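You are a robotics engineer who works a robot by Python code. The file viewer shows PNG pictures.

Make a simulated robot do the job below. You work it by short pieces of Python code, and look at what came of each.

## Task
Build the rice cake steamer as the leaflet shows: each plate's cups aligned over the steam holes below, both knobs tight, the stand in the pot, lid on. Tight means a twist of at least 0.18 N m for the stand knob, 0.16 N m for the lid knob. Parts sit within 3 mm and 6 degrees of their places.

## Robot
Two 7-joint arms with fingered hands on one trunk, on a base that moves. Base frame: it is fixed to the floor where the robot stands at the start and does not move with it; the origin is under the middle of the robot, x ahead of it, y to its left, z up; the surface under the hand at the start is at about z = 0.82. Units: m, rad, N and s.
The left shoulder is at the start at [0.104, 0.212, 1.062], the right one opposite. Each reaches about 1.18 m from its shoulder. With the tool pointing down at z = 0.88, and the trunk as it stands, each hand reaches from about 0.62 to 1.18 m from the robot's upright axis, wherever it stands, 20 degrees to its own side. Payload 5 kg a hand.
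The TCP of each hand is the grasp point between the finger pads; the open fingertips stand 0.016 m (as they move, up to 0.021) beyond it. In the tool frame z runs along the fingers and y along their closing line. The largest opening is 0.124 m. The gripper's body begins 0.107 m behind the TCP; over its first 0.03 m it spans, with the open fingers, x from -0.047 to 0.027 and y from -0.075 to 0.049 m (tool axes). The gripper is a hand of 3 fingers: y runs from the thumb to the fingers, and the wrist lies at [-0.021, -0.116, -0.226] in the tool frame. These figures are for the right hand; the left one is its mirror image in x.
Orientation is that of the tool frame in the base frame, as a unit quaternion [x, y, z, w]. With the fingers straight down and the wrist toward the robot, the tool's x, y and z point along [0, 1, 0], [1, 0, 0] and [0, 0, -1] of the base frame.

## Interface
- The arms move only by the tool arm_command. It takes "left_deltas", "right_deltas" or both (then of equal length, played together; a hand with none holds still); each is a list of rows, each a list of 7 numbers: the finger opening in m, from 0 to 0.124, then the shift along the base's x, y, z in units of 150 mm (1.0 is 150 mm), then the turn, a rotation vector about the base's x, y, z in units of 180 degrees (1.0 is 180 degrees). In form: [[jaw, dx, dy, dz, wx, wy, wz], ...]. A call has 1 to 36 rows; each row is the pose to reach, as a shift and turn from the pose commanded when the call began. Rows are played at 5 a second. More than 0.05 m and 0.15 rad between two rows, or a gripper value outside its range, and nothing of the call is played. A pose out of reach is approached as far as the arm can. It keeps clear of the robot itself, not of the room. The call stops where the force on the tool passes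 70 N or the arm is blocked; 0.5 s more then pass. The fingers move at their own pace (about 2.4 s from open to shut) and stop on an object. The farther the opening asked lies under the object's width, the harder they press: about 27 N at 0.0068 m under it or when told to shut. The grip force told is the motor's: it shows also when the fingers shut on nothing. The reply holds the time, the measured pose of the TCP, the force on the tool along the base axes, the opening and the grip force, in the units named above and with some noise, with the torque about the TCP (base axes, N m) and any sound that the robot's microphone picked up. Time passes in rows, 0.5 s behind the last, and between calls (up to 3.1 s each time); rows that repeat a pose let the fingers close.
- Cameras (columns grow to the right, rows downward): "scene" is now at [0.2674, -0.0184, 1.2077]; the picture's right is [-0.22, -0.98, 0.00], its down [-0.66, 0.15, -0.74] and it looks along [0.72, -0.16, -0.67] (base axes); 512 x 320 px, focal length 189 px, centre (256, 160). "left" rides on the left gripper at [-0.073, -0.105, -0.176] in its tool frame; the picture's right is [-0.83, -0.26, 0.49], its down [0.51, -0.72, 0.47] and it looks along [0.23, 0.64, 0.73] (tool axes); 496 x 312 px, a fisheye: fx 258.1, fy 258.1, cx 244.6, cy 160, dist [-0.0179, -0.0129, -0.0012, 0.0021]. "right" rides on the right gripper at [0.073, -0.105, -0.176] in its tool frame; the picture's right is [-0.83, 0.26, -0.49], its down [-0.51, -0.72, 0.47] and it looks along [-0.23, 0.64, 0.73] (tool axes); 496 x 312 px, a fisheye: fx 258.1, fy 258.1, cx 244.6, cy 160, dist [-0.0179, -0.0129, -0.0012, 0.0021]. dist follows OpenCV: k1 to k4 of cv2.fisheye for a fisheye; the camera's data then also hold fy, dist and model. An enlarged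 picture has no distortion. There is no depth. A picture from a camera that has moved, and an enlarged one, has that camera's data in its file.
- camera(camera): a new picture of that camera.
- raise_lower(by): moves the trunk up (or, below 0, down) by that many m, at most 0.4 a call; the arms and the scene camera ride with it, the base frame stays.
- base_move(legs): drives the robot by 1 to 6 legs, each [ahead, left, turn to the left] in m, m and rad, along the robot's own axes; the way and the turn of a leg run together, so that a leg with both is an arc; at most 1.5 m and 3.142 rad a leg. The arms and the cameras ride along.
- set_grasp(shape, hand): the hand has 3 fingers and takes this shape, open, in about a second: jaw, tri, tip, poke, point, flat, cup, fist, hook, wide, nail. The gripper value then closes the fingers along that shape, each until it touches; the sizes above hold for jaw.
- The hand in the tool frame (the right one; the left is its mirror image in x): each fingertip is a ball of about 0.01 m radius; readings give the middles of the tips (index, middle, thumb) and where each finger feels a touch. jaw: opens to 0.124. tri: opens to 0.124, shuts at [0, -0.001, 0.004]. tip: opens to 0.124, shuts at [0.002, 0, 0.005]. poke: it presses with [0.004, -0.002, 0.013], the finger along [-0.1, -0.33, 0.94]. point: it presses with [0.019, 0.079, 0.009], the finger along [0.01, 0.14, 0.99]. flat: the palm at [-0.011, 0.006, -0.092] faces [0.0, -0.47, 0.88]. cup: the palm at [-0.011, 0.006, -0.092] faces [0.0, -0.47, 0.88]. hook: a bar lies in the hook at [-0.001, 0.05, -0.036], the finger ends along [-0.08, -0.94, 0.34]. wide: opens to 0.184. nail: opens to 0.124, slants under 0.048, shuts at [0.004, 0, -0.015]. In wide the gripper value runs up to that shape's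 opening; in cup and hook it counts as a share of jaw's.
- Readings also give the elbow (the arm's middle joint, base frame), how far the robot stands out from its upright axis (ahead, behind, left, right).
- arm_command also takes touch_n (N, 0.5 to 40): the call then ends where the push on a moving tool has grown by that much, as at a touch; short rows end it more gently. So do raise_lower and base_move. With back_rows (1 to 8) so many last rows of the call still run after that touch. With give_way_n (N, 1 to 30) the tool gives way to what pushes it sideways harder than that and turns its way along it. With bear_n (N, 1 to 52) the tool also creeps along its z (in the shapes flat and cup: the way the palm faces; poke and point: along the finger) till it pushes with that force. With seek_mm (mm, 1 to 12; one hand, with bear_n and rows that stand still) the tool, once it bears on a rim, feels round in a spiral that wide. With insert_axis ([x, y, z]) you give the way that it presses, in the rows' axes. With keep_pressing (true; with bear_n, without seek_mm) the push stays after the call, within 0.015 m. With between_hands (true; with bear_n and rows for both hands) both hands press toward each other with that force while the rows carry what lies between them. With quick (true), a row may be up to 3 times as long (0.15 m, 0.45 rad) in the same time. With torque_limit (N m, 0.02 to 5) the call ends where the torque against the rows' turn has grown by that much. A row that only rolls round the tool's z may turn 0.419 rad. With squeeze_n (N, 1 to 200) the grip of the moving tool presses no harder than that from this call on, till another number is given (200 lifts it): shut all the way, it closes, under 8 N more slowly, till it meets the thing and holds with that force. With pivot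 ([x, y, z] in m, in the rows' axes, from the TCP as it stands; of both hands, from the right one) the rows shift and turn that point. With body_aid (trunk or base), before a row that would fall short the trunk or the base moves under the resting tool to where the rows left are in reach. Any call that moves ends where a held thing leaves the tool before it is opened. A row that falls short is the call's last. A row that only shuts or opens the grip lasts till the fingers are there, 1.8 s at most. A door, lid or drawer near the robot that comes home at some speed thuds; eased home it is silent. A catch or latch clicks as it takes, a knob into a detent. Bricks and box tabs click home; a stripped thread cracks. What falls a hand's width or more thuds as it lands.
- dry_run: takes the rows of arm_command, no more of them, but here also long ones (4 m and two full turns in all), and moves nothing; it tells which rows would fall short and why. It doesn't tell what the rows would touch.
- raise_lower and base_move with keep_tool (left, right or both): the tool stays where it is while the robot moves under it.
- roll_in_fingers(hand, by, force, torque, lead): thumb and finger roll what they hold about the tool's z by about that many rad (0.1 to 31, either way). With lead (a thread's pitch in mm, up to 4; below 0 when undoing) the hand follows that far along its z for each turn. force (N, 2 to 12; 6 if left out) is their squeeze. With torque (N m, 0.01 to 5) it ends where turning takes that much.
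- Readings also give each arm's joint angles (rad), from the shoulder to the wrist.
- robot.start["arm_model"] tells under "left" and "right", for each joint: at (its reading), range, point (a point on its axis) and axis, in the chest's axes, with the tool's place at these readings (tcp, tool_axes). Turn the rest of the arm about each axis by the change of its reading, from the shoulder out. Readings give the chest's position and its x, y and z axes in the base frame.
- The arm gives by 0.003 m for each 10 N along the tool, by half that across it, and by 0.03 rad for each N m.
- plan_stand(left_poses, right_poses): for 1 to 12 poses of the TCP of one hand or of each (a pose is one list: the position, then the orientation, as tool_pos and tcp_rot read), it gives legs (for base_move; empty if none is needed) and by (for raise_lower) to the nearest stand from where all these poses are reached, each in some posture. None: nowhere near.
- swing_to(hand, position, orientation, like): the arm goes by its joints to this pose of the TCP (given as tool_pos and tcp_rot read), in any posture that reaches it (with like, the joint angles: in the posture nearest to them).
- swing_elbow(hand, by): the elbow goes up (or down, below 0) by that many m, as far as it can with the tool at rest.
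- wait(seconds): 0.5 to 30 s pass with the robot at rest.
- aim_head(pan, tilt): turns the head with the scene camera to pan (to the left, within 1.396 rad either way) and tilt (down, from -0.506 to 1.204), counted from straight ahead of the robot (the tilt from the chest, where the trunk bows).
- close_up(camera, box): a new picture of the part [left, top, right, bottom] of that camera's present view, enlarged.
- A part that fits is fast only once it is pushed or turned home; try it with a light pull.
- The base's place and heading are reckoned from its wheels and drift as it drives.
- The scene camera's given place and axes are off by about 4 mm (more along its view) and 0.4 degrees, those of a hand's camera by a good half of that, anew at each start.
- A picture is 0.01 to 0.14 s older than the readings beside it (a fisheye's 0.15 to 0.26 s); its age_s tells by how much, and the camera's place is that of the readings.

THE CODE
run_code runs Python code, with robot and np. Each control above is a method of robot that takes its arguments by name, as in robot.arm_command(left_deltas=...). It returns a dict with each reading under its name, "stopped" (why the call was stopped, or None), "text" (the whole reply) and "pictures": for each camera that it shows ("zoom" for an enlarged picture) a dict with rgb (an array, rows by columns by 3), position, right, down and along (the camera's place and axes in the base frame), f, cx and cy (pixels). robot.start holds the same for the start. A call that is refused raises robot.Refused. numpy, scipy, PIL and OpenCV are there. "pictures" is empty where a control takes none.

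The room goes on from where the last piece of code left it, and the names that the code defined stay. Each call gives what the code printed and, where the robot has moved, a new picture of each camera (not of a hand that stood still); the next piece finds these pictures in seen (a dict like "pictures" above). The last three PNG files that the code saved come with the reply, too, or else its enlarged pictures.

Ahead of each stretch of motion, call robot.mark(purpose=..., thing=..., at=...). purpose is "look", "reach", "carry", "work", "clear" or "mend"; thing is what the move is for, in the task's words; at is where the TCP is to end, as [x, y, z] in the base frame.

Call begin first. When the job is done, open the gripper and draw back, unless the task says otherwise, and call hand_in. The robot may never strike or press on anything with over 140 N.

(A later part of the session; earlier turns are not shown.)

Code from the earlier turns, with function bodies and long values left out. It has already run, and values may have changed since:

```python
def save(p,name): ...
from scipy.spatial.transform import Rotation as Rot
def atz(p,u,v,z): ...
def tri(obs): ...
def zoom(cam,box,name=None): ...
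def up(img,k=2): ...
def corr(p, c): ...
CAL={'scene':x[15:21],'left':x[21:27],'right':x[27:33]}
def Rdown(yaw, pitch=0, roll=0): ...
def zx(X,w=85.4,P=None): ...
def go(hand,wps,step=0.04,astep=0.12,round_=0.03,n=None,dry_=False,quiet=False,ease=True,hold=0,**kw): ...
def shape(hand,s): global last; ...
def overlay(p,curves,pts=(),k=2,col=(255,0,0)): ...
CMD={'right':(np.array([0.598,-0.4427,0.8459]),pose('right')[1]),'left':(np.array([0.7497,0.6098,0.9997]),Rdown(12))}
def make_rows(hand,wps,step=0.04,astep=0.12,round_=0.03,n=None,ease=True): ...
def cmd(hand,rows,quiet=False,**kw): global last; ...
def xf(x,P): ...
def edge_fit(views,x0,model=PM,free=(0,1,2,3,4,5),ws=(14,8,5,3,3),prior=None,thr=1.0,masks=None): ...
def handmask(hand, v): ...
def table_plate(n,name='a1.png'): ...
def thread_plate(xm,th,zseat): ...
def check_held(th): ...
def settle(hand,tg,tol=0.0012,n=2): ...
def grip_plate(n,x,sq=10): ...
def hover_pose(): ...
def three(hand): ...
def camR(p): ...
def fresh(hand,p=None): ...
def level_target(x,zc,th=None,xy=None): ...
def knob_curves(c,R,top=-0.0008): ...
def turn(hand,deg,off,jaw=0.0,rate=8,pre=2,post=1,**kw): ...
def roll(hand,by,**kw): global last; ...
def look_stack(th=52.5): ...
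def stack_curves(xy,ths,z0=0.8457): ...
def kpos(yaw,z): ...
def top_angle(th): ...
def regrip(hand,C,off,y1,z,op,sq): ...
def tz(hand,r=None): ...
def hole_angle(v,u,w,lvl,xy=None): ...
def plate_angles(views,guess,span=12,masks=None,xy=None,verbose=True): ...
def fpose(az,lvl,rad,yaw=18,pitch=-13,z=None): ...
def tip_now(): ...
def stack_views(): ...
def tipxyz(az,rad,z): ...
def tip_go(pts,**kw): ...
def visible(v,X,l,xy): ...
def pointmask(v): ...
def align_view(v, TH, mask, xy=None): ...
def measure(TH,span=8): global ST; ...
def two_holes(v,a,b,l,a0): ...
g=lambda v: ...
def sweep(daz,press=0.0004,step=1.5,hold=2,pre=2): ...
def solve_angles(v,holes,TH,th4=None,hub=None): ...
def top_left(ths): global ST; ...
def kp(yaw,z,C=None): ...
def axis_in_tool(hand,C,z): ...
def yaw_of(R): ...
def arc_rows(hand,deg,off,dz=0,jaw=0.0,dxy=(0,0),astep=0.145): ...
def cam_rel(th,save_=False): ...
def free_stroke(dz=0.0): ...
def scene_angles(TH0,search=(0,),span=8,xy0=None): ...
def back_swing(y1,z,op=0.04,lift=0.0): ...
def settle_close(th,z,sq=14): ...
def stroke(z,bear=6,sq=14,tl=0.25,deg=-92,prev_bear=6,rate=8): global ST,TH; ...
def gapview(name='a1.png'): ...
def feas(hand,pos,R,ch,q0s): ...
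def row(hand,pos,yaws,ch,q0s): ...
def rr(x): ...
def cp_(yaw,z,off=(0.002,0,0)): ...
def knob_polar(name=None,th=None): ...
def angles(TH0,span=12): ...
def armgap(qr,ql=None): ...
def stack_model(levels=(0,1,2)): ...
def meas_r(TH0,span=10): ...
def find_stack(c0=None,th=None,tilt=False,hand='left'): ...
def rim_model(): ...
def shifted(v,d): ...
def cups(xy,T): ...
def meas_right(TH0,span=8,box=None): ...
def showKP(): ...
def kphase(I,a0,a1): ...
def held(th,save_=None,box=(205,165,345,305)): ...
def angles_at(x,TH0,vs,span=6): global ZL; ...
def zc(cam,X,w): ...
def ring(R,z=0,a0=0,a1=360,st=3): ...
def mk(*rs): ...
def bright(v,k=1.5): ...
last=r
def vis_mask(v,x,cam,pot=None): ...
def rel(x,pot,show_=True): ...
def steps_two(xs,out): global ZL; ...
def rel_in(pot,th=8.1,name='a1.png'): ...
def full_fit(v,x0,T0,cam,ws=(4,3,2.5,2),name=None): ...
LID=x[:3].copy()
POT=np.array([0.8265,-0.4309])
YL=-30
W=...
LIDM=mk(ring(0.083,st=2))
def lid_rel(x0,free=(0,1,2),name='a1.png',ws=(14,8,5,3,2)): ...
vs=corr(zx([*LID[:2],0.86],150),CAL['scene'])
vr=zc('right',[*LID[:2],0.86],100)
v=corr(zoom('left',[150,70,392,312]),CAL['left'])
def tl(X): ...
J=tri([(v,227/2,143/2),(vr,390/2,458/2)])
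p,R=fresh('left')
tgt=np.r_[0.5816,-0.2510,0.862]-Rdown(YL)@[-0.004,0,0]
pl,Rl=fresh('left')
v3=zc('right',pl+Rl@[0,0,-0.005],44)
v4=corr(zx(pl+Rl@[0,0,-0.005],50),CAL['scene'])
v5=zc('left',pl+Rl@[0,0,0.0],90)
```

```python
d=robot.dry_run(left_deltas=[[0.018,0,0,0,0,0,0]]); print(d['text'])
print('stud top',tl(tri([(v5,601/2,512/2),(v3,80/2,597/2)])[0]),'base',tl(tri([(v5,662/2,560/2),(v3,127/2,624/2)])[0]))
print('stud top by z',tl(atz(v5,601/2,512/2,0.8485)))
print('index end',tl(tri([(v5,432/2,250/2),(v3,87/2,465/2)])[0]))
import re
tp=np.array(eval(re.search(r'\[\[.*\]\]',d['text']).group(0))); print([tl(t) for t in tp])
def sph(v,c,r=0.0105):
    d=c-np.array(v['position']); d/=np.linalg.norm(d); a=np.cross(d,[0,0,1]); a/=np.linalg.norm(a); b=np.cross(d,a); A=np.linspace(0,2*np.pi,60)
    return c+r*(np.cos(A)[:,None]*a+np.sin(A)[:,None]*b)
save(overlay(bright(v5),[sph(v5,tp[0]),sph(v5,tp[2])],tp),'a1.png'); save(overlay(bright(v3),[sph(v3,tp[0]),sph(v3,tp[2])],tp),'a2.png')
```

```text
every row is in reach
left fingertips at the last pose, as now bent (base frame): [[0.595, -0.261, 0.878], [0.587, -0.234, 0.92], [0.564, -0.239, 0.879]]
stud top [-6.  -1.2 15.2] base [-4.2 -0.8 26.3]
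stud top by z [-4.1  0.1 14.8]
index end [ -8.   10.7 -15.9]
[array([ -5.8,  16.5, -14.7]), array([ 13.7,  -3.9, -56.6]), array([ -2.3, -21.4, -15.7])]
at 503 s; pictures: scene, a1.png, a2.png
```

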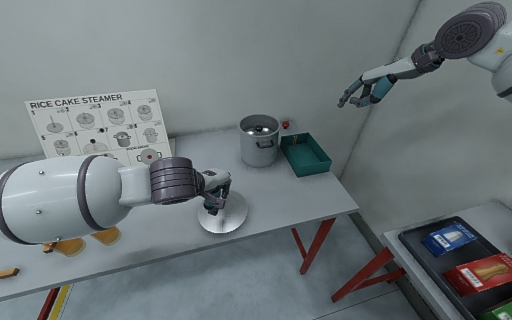

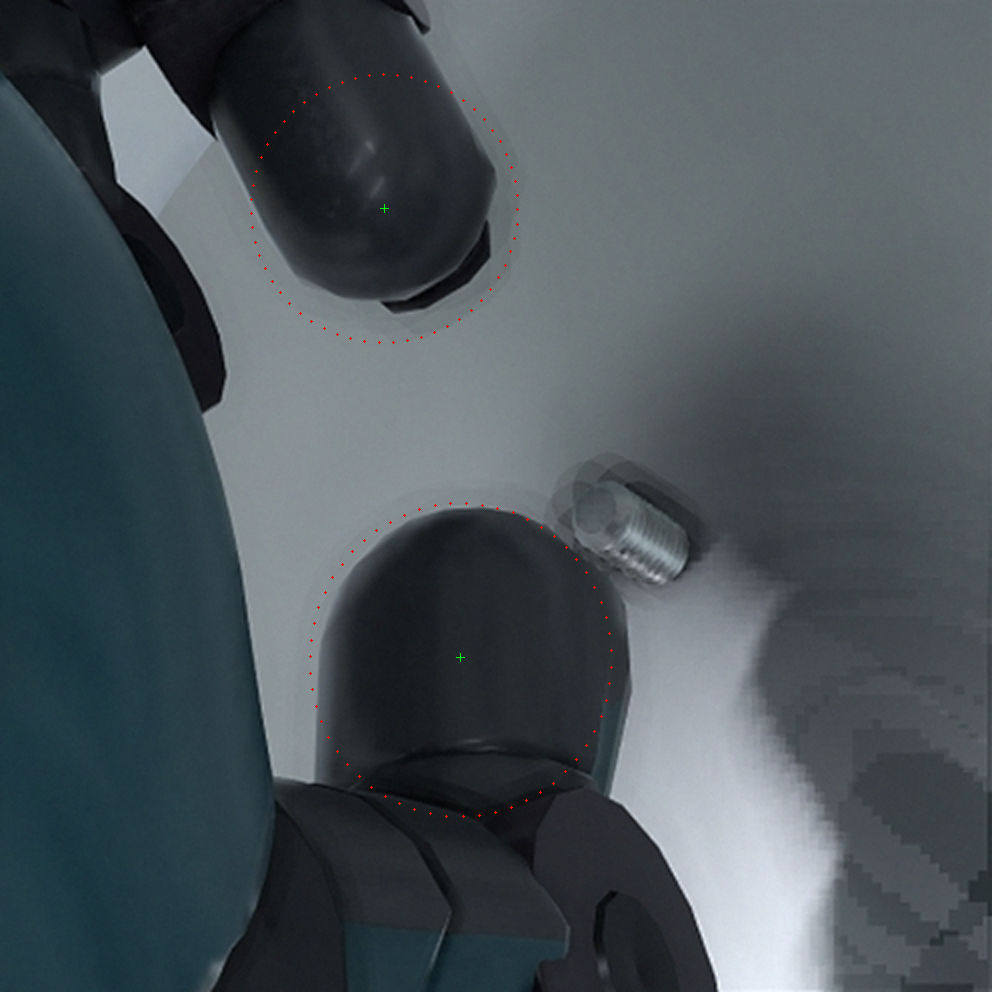

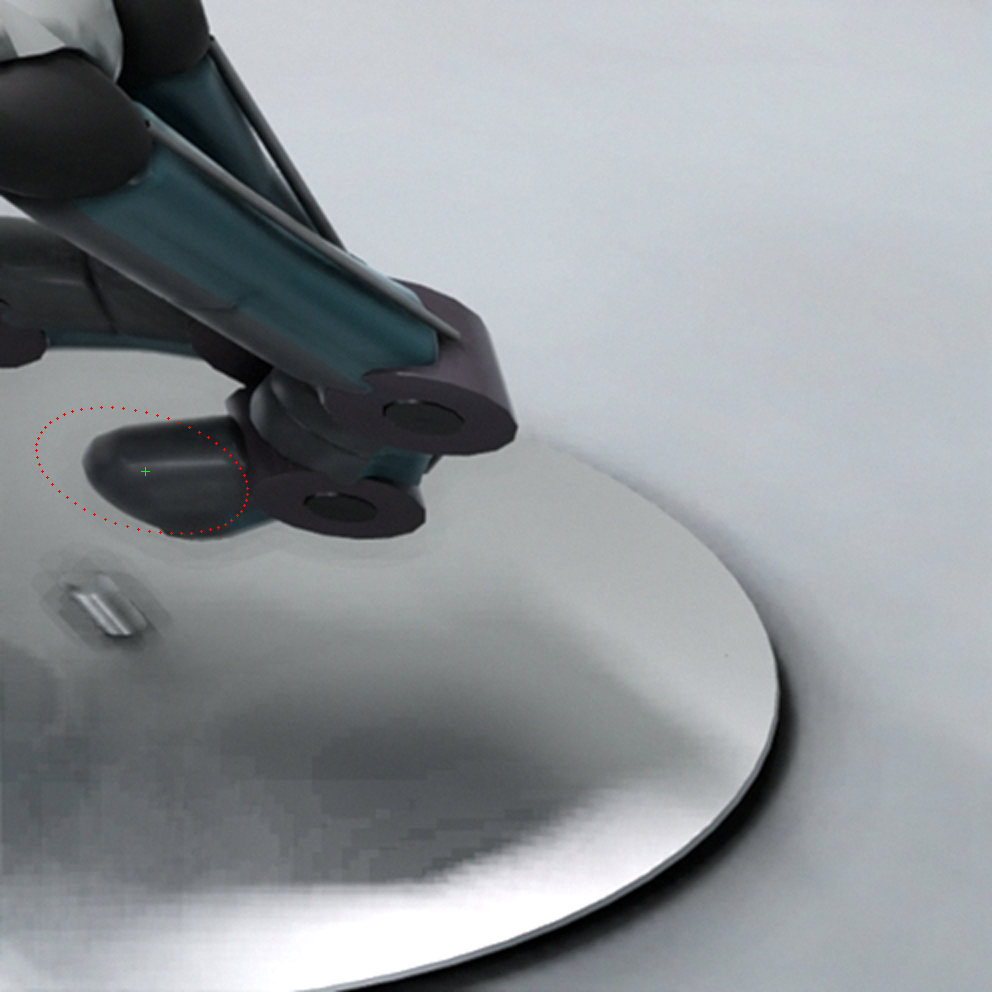

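```python
p,R=fresh('left'); p0=CMD['left'][0].copy()
robot.mark(purpose='reach',thing='lid',at=[float(v) for v in p0+[0,0,-0.031]])
r=go('left',[(p0+Rdown(YL)@[0,0.001,0]+[0,0,-0.0275],None,0.018)],n=5,quiet=True)
r=cmd('left',[[0.018,0,0,0,0,0,0]]*5,bear_n=3)
pl,Rl=fresh('left'); print(pl)
v3=zc('right',pl+Rl@[0,0,-0.005],44); v5=zc('left',pl+Rl@[0,0,-0.01],80)
tp=pl+np.array(last['left_fingertips'])@Rl.T
xl=lid_rel(np.r_[0.5816,-0.251,0.8275,0,0,0],name='a3.png')
save(overlay(bright(v5),[sph(v5,tp[0]),sph(v5,tp[2])],tp),'a1.png'); save(overlay(bright(v3),[sph(v3,tp[0]),sph(v3,tp[2])],tp),'a2.png')
```

```text
t 505.6 stopped: None
left [ 0.5859 -0.2478  0.8323] err [0. 0. 0.] yaw/tilts [-30.   -0.1   0.1] F [-0.5, 0.3, 2.7] T [-0.02, 0.0, -0.03] w 0.0183 g 0.1
   tips [[-0.0052, 0.0184, -0.015], [0.0126, -0.0043, -0.0569], [-0.0027, -0.0194, -0.0167]] q [1.824, 0.775, -1.689, 2.225, -2.478, 1.119, -2.009] elbow [0.4235, 0.2615, 1.1224]
  > left_mean force: [0.19, 0.08, 1.52]
  > left_touch: [[-0.0099, 0.0116, -0.0047], -, [0.0005, -0.0114, -0.0062]]
  > right_mean force: [0.07, -0.15, 0.19]
  > left joints allow a turn about the tool's z of: [0.698, -5.411]
[ 0.5858 -0.2468  0.8323]
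lid [ 0.5824 -0.2506  0.8274] tilt [0. 0.] 107 107 in tool mm [-5.  -1.1  4.9]
tips r [19.4 17.8 18.5] z over rim [19.9 61.8 21.5]
at 506 s; pictures: scene, left, a3.png, a1.png, a2.png
```

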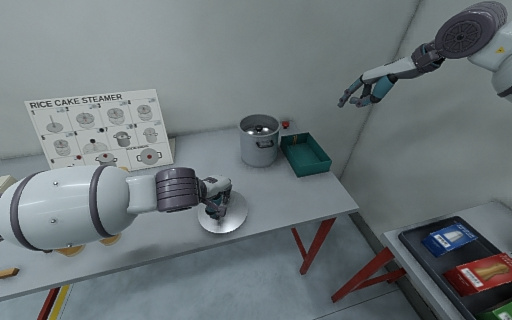

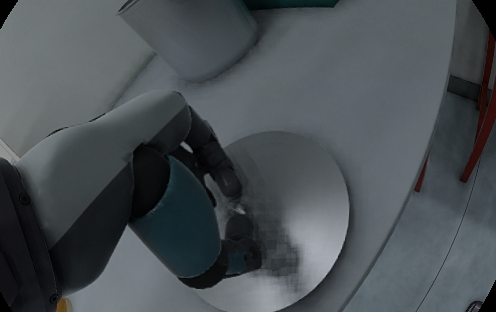

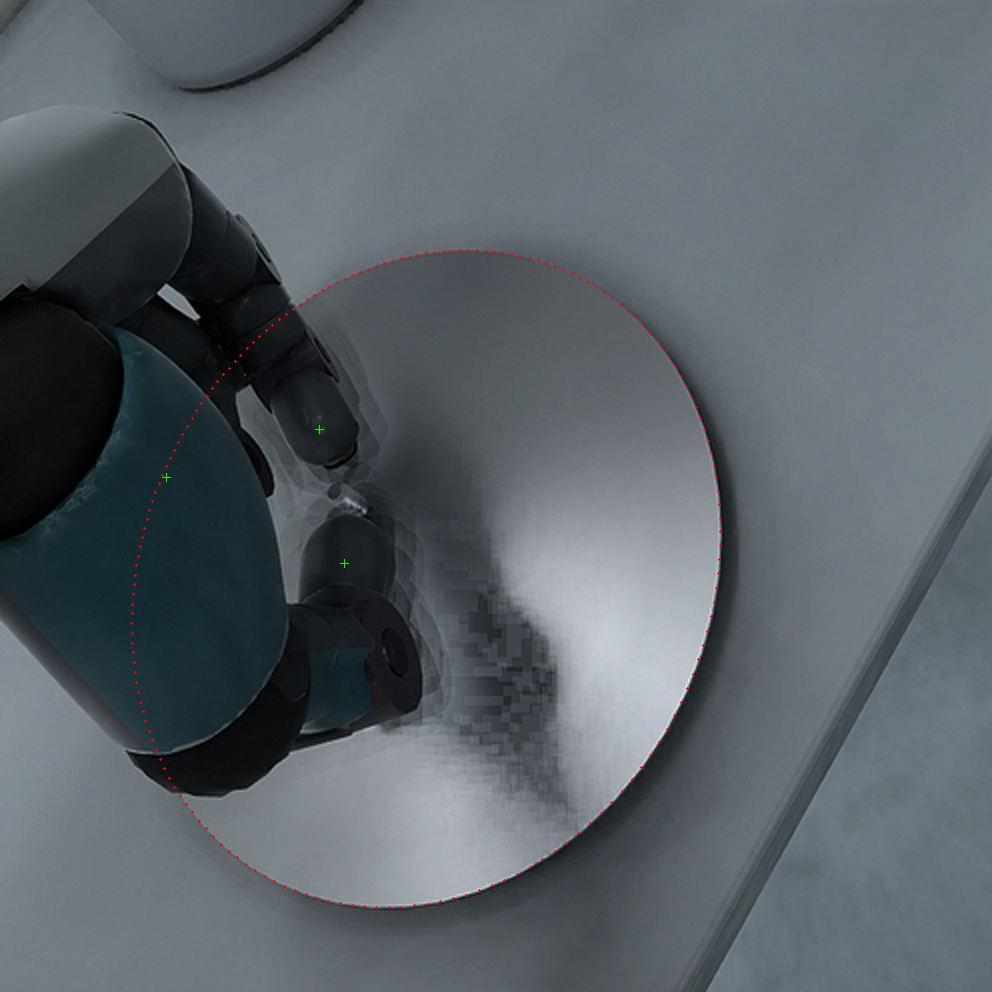

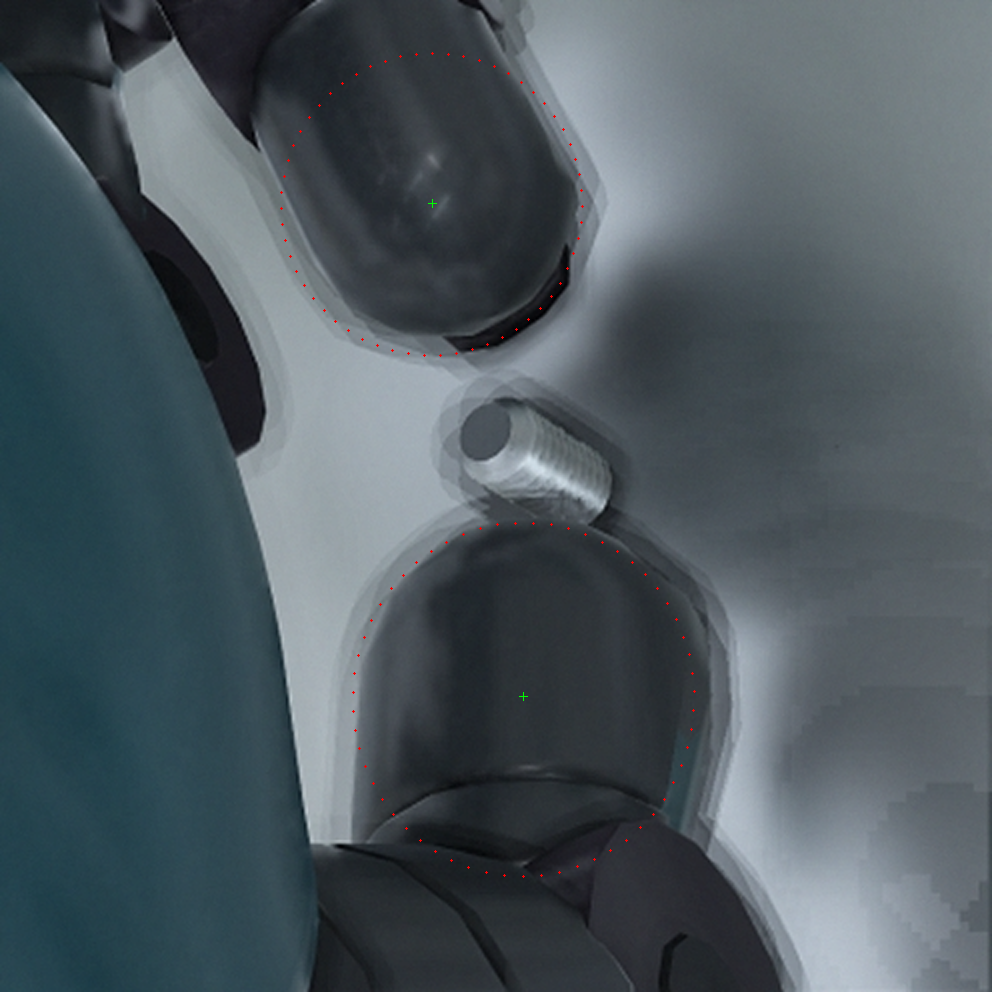

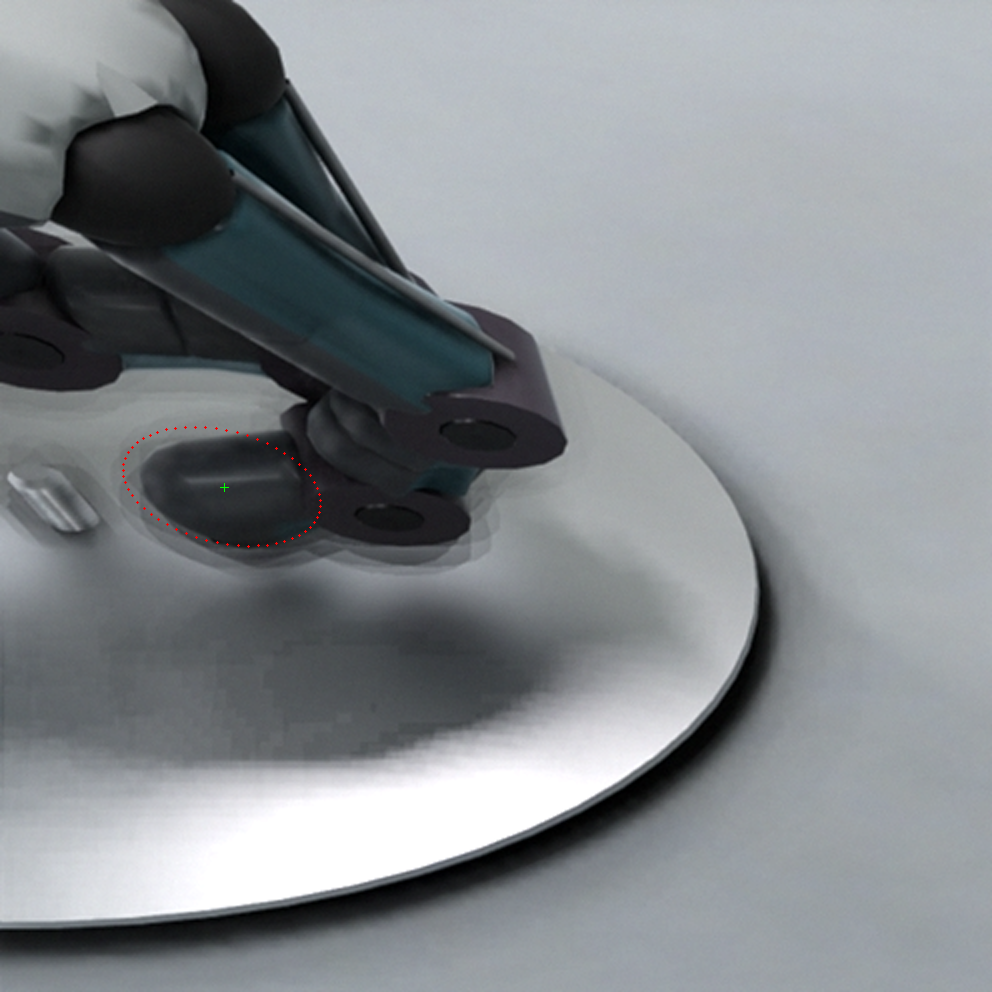

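```python
sh=Rdown(YL)@np.array([-0.0009,0,0])
r=cmd('left',[[0.018,float(sh[0]/0.15),float(sh[1]/0.15),0.0015/0.15,0,0,0]],quiet=True)
r=cmd('left',[[0.018,0,0,0,0,0,0]]*3+[[0.0,0,0,0,0,0,0]]*4,bear_n=3,squeeze_n=6)
xl=lid_rel(xl,name='a3.png')
robot.mark(purpose='carry',thing='lid',at=[0.8265,-0.4309,0.995])
r=cmd('left',[[0.0,0,0,z/0.15,0,0,0] for z in (0.002,0.006,0.010,0.012,0.012)])
xl2=lid_rel(xl+[0,0,0.008,0,0,0],free=(0,1,2,3,4),name='a3.png')
pl,Rl=fresh('left'); v3=zc('right',pl+Rl@[0,0,-0.005],60); v5=zc('left',pl+Rl@[0,0,-0.01],80)
save(up(bright(v5)['rgb']),'a1.png'); save(up(bright(v3)['rgb']),'a2.png')
```

```text
t 508.6 stopped: None
left [ 0.5861 -0.2495  0.8332] err [0. 0. 0.] yaw/tilts [-30.   -0.1   0.1] F [-1.1, 1.5, 2.0] T [-0.03, 0.01, 0.02] w 0.0024 g 6.0
   tips [[-0.0071, 0.0084, -0.0159], [0.0138, -0.0058, -0.0665], [-0.003, -0.0131, -0.0177]] q [1.822, 0.771, -1.688, 2.225, -2.478, 1.121, -2.007] elbow [0.4226, 0.2579, 1.1203]
  > left_mean force: [0.16, 0.21, 2.37]
  > left_touch: [[-0.0062, 0.0023, -0.0121], -, [-0.0038, -0.0053, -0.0149]]
  > right_mean force: [-0.14, 0.05, -0.03]
  > left joints allow a turn about the tool's z of: [0.698, -5.411]
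lid [ 0.5829 -0.2506  0.8254] tilt [0. 0.] 106 107 in tool mm [-3.9 -1.1  4.7]
tips r [10.  18.1 12. ] z over rim [20.6 71.2 22.4]
t 509.7 stopped: None
left [ 0.5864 -0.2494  0.8429] err [ 0.3  0.1 -2.3] yaw/tilts [-30.   -0.1   0.1] F [-0.1, 1.4, -1.9] T [-0.03, 0.03, 0.0] w 0.0012 g 5.9
   tips [[-0.0053, 0.008, -0.0153], [0.0126, -0.0032, -0.0702], [-0.003, -0.0131, -0.0177]] q [1.838, 0.775, -1.677, 2.236, -2.456, 1.133, -2.012] elbow [0.4265, 0.2629, 1.1272]
  > left_touch: [[-0.0046, 0.0011, -0.0152], -, [-0.0039, -0.0043, -0.016]]
  > left joints allow a turn about the tool's z of: [0.698, -5.411]
lid [ 0.5818 -0.2505  0.8386] tilt [2.61 4.06] 108 108 in tool mm [-3.9 -2.3  5.7]
tips r [10.4 16.2 10.8] z over rim [21.  76.  23.4]
at 510 s; pictures: scene, left, a3.png, a1.png, a2.png
```

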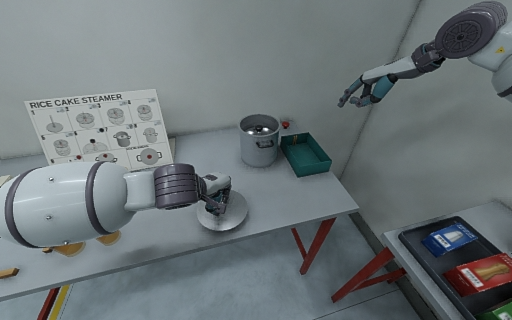

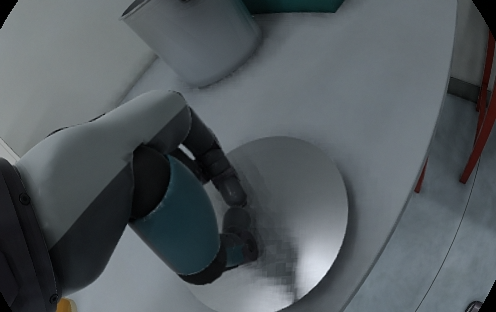

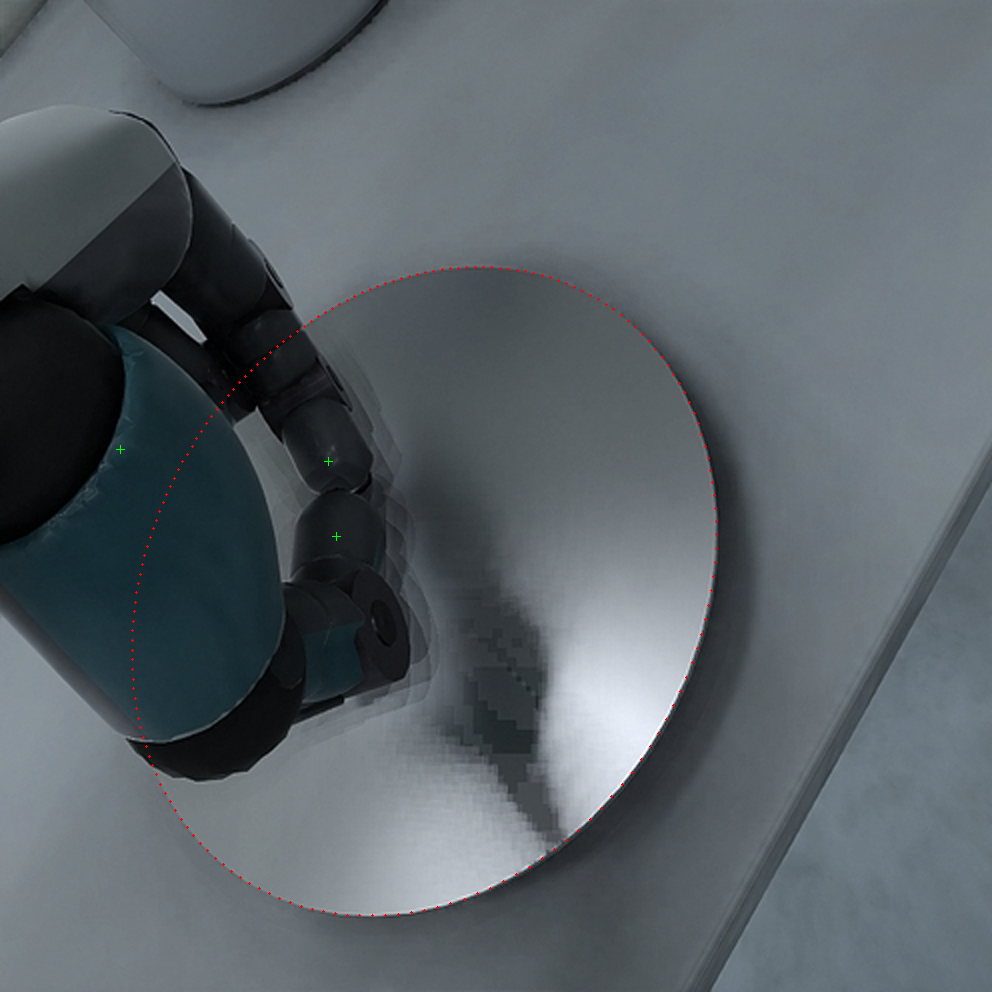

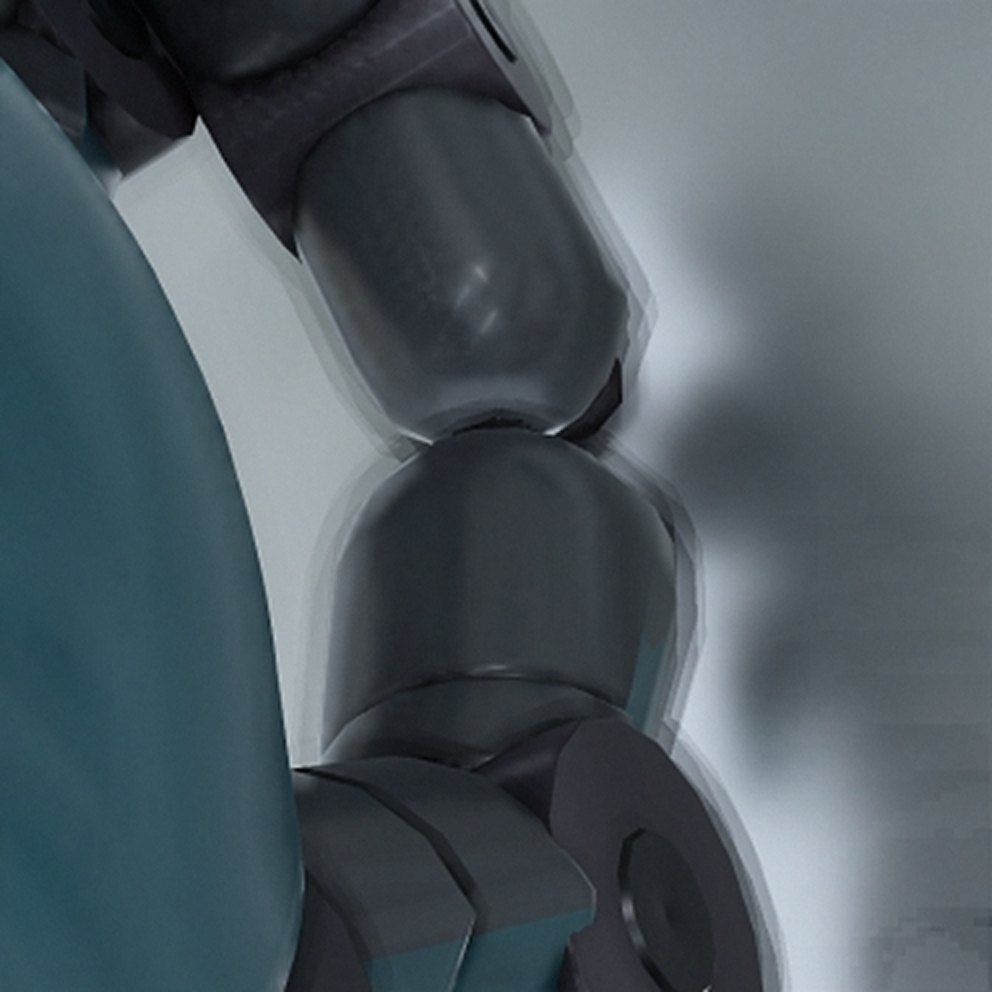

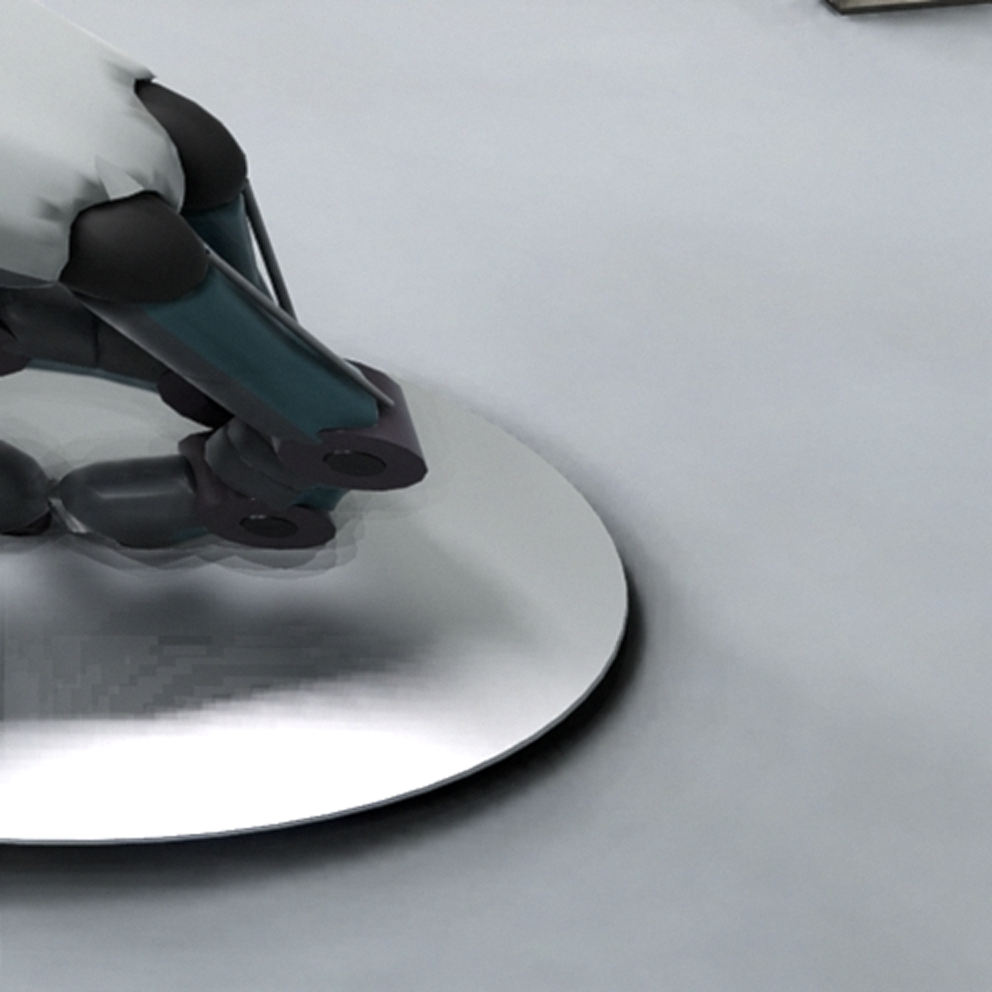

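```python
def lid3(x0,names=('a1.png','a2.png','a3.png'),ws=(10,6,4,3,2),pot=None,rw=130,sw=100):
    pl,Rl=fresh('left')
    V={'left':corr(zoom('left',[150,70,392,312]),CAL['left']),'scene':corr(zx(x0[:3],sw),CAL['scene']),'right':zc('right',x0[:3],rw)}
    ms=[handmask('left',v) for v in V.values()]
    xl,n,N=edge_fit([V['left']],x0,model=LIDM,free=(0,1,2,3,4),ws=(14,8,5,3,2),masks=ms[:1])
    kn=xf(xl,np.array([[0,0,0.0207]]))[0]
    print('left only',xl[:3],np.round(np.degrees(xl[3:5]),2),n,N,'stud top in tool',np.round(Rl.T@(kn-pl)*1000,1),'normal in tool',np.round(np.degrees((Rl.T@(xf(xl,np.array([[0,0,1.]]))[0]-xl[:3]))[:2]),1))
    x,n,N=edge_fit(list(V.values()),xl,model=LIDM,free=(0,1,2,3,4),ws=ws,masks=ms)
    print('joint',x[:3],np.round(np.degrees(x[3:5]),2),n,N)
    for v,nm in zip(V.values(),names):
        if nm: save(overlay(bright(v,1.2),[xf(x,LIDM[0])]),nm)
    return x,xl,V
x,xl,V=lid3(xl2)
```

```text
left only [ 0.5818 -0.2505  0.8386] [2.56 4.1 ] 108 109 stud top in tool [ -3.8  -0.5 -14.8] normal in tool [0.1 4.9]
joint [ 0.5819 -0.2504  0.8376] [2.72 3.14] 250 307
at 510 s; pictures: a1.png, a2.png, a3.png
```

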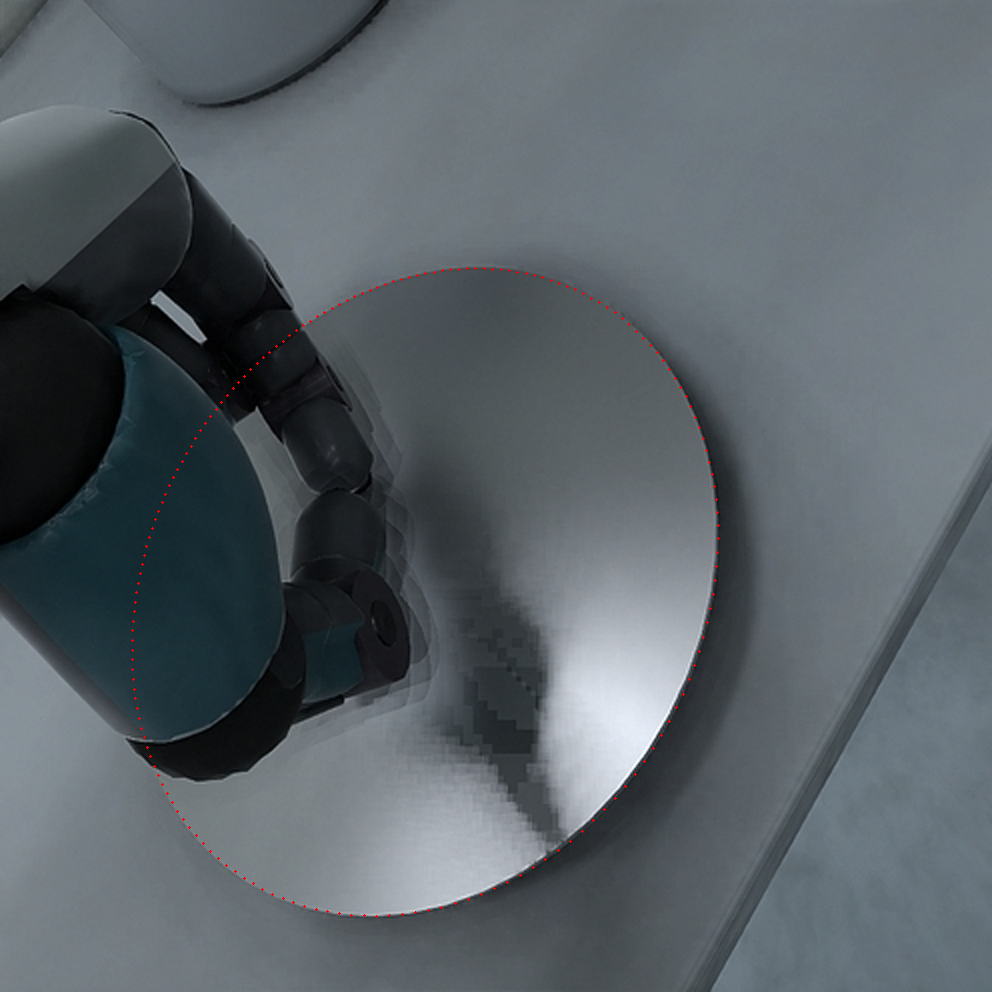

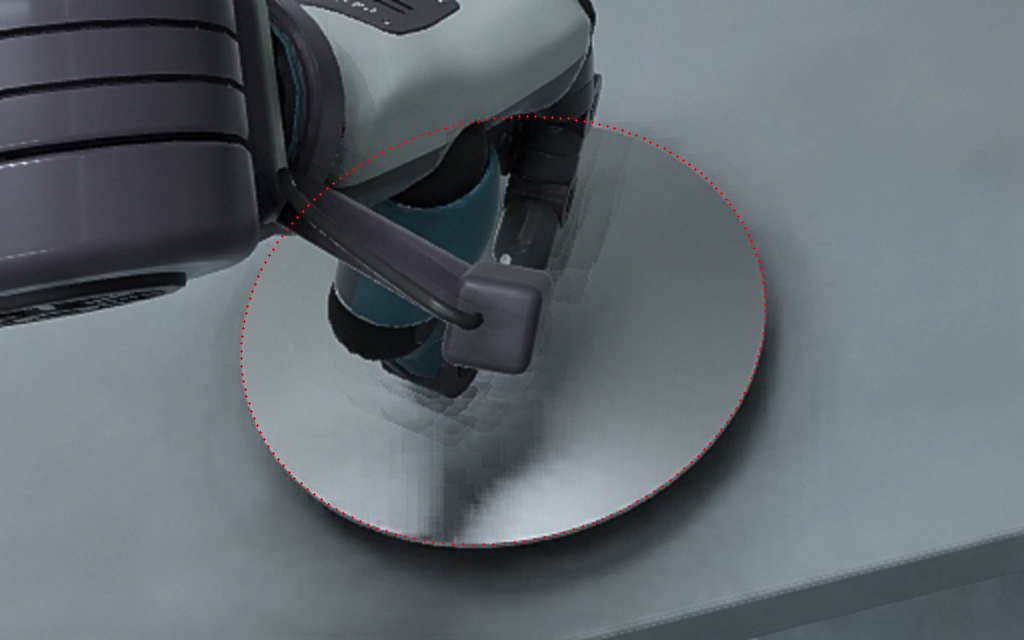

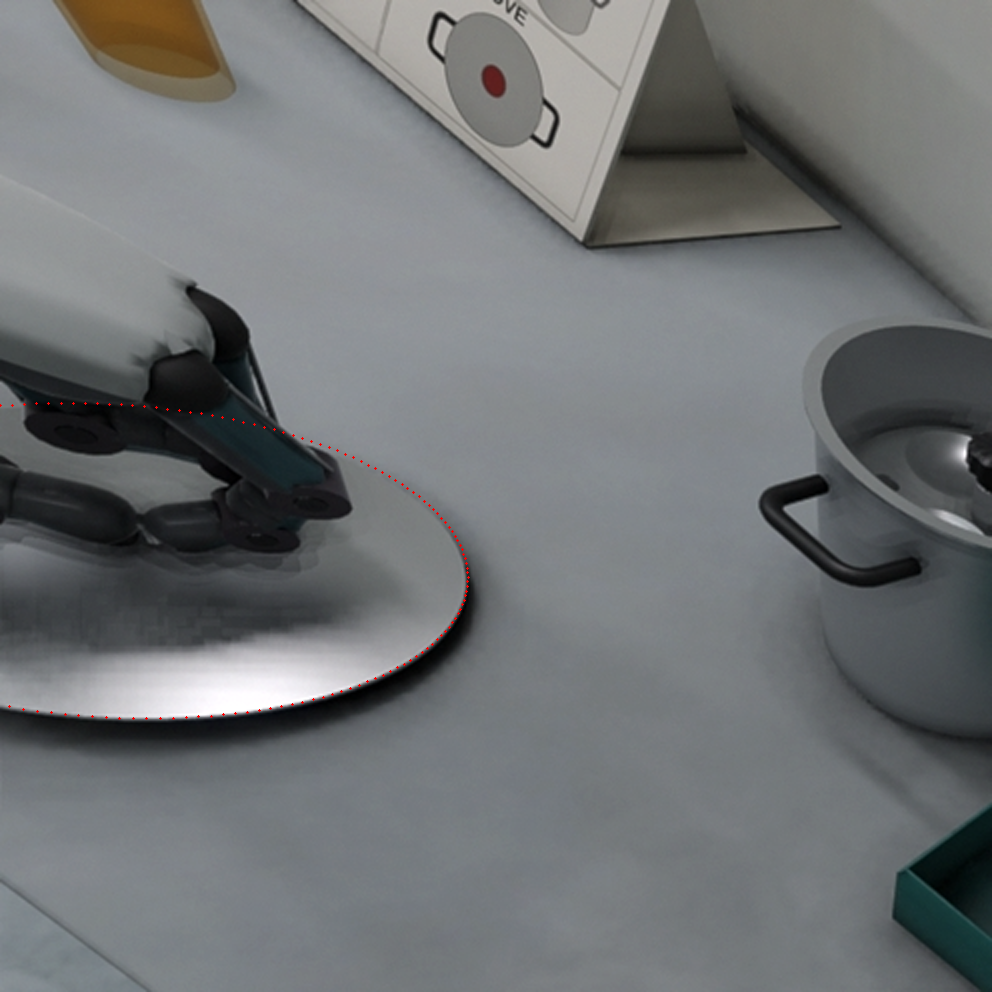

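```python
PIN=np.array([-0.004,-0.001,-0.015])
Rlev=Rot.from_rotvec(np.radians([-2.6,-3.7,0])).as_matrix()@Rdown(YL)
def pinat(X,R): return np.array(X)-R@PIN
W=[(pinat([0.60,-0.252,0.868],Rlev),Rlev,0.0),(pinat([0.712,-0.272,0.875],Rlev),Rlev,0.0)]
r=go('left',W,step=0.02,astep=0.04,round_=0.015)
pl,Rl=fresh('left'); c=pl+Rl@PIN-[0,0,0.0207]
x,xl,V=lid3(np.r_[c,0,0,0])
```

```text
t 512.2 stopped: None
left [ 0.7146 -0.2693  0.8582] err [-1.2  0.4 -1.9] yaw/tilts [-30.   -3.5  -2.6] F [0.7, 0.3, -2.2] T [-0.02, -0.01, -0.01] w 0.0012 g 6.4
   tips [[-0.0078, 0.0083, -0.0147], [0.0126, -0.0032, -0.0702], [-0.003, -0.0131, -0.0177]] q [1.873, 0.684, -1.641, 1.944, -2.37, 0.96, -2.159] elbow [0.4526, 0.2256, 1.1359]
  > left_touch: [[-0.0053, 0.0015, -0.0148], -, [-0.005, -0.0047, -0.0161]]
  > left joints allow a turn about the tool's z of: [0.524, -5.585]
left only [ 0.7124 -0.2711  0.851 ] [-1.01  0.13] 102 103 stud top in tool [ -3.9  -1.  -14.4] normal in tool [0.4 4. ]
joint [ 0.7125 -0.2712  0.851 ] [-0.59 -0.2 ] 258 317
at 512 s; pictures: scene, left, a1.png, a2.png, a3.png
```

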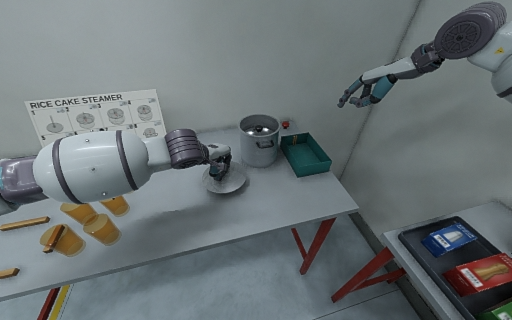

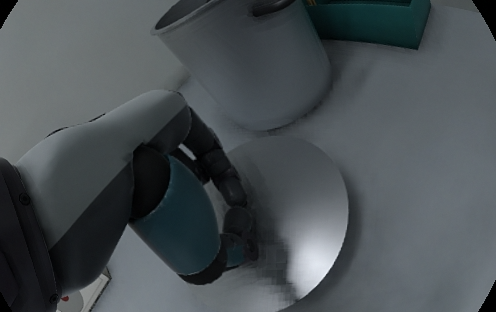

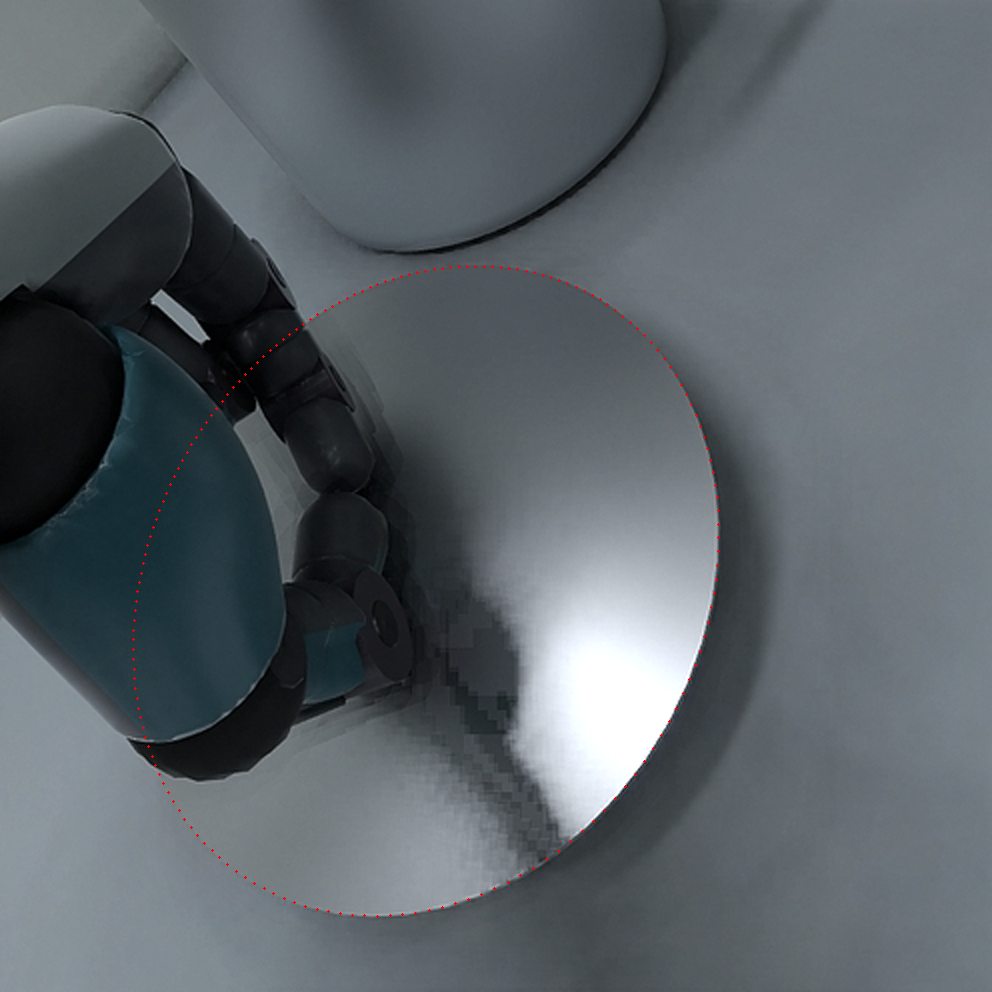

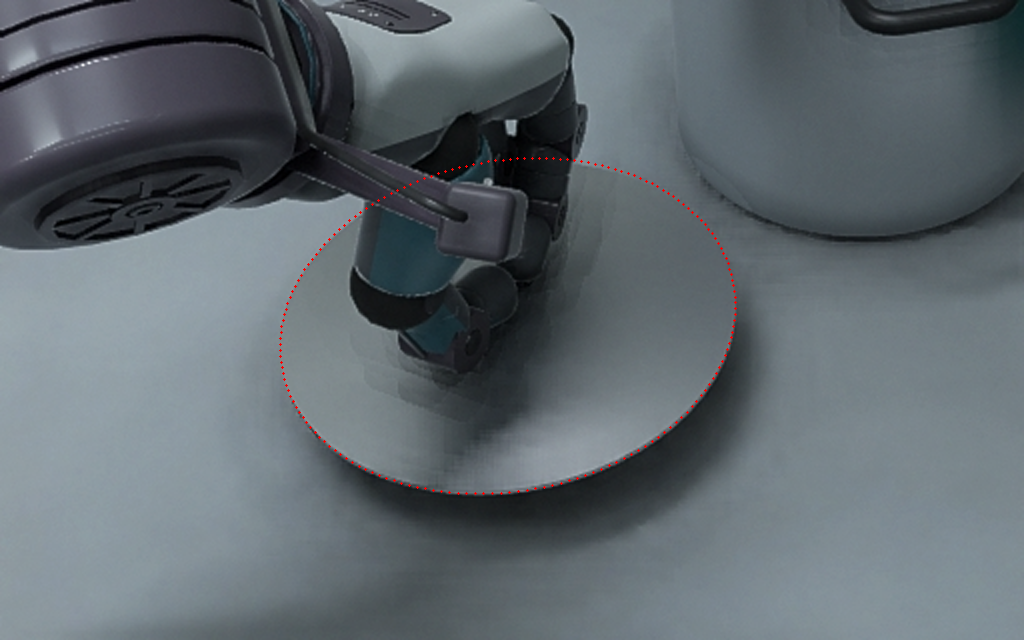

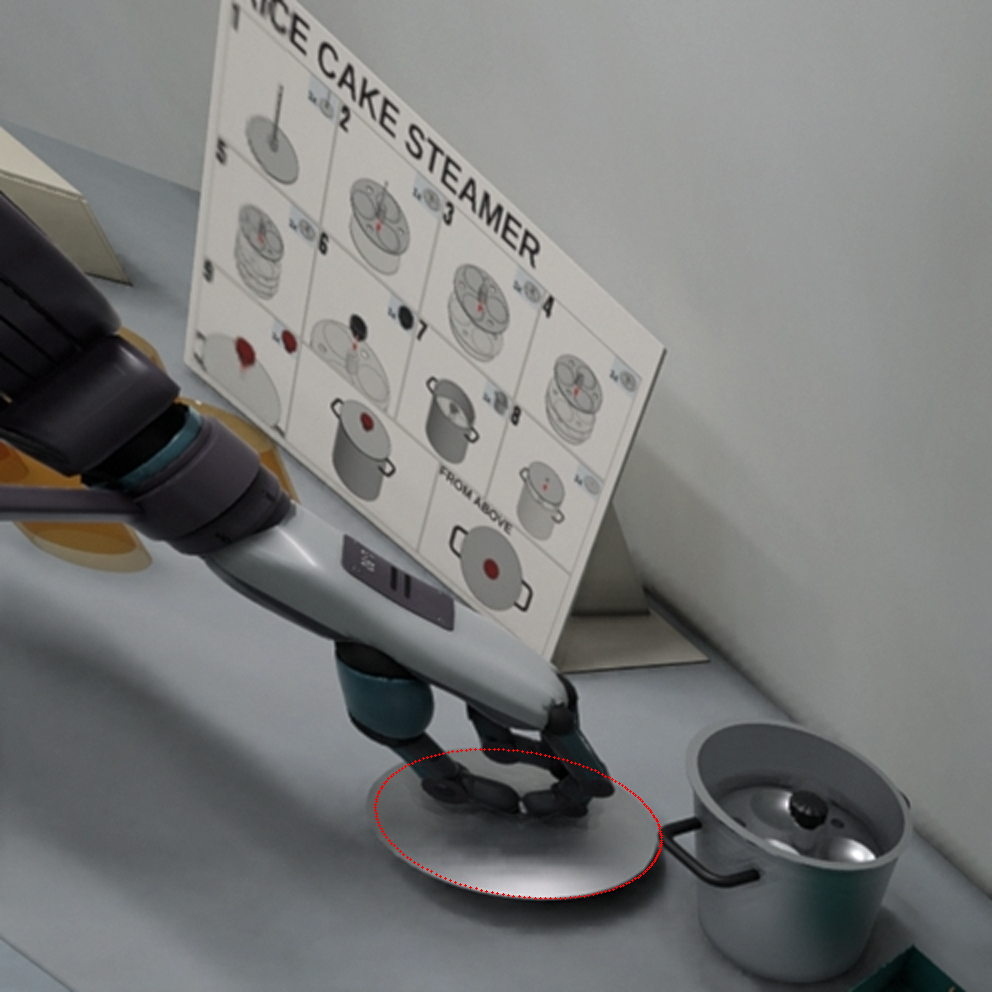

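```python
Rlev=Rot.from_rotvec(np.radians([-2.1,-3.6,0])).as_matrix()@Rdown(YL)
W=[(pinat([0.712,-0.272,1.040],Rlev),Rlev,0.0),(pinat([0.81,-0.41,1.042],Rlev),Rlev,0.0),(pinat([*POT,1.021],Rlev),Rlev,0.0)]
rows=make_rows('left',W,step=0.025,astep=0.04,round_=0.02)
P=CMD['left'][0]+np.array(rows)[:,1:4]*0.15+Rlev@PIN; print(np.round(np.c_[np.linalg.norm(P[:,:2]-POT,axis=1),P[:,2]-0.029],3).tolist())
r=cmd('left',rows+[rows[-1]])
pl,Rl=fresh('left'); c=pl+Rl@PIN-[0,0,0.0207]
x,xl,V=lid3(np.r_[c,0,0,0],rw=110,sw=85.4)
```

```text
[[0.196, 0.854], [0.196, 0.872], [0.196, 0.896], [0.196, 0.92], [0.196, 0.943], [0.196, 0.967], [0.196, 0.991], [0.189, 1.008], [0.168, 1.011], [0.145, 1.012], [0.121, 1.012], [0.097, 1.012], [0.073, 1.012], [0.05, 1.013], [0.027, 1.01], [0.011, 1.001], [0.003, 0.994], [0.0, 0.992]]
t 516.3 stopped: None
left [ 0.8287 -0.4268  1.0044] err [-1.6  1.7 -1.7] yaw/tilts [-30.1  -3.5  -2.1] F [-0.6, -0.4, -1.8] T [0.02, -0.01, 0.03] w 0.0012 g 5.8
   tips [[-0.0078, 0.0083, -0.0147], [0.0126, -0.0032, -0.0702], [-0.003, -0.0131, -0.0177]] q [2.066, 0.298, -1.552, 1.504, -2.077, 1.052, -2.325] elbow [0.5363, 0.0575, 1.2163]
  > left_touch: [[-0.0047, 0.0013, -0.0154], -, [-0.0048, -0.005, -0.0154]]
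  > left joints allow a turn about the tool's z of: [0.349, -2.443]
left only [ 0.8261 -0.4282  0.9987] [-0.81  0.46] 88 96 stud top in tool [ -4.   -0.9 -14.1] normal in tool [0.8 4. ]
joint [ 0.8245 -0.428   0.9976] [-0.7   0.12] 281 356
at 516 s; pictures: scene, left, a1.png, a2.png, a3.png
```

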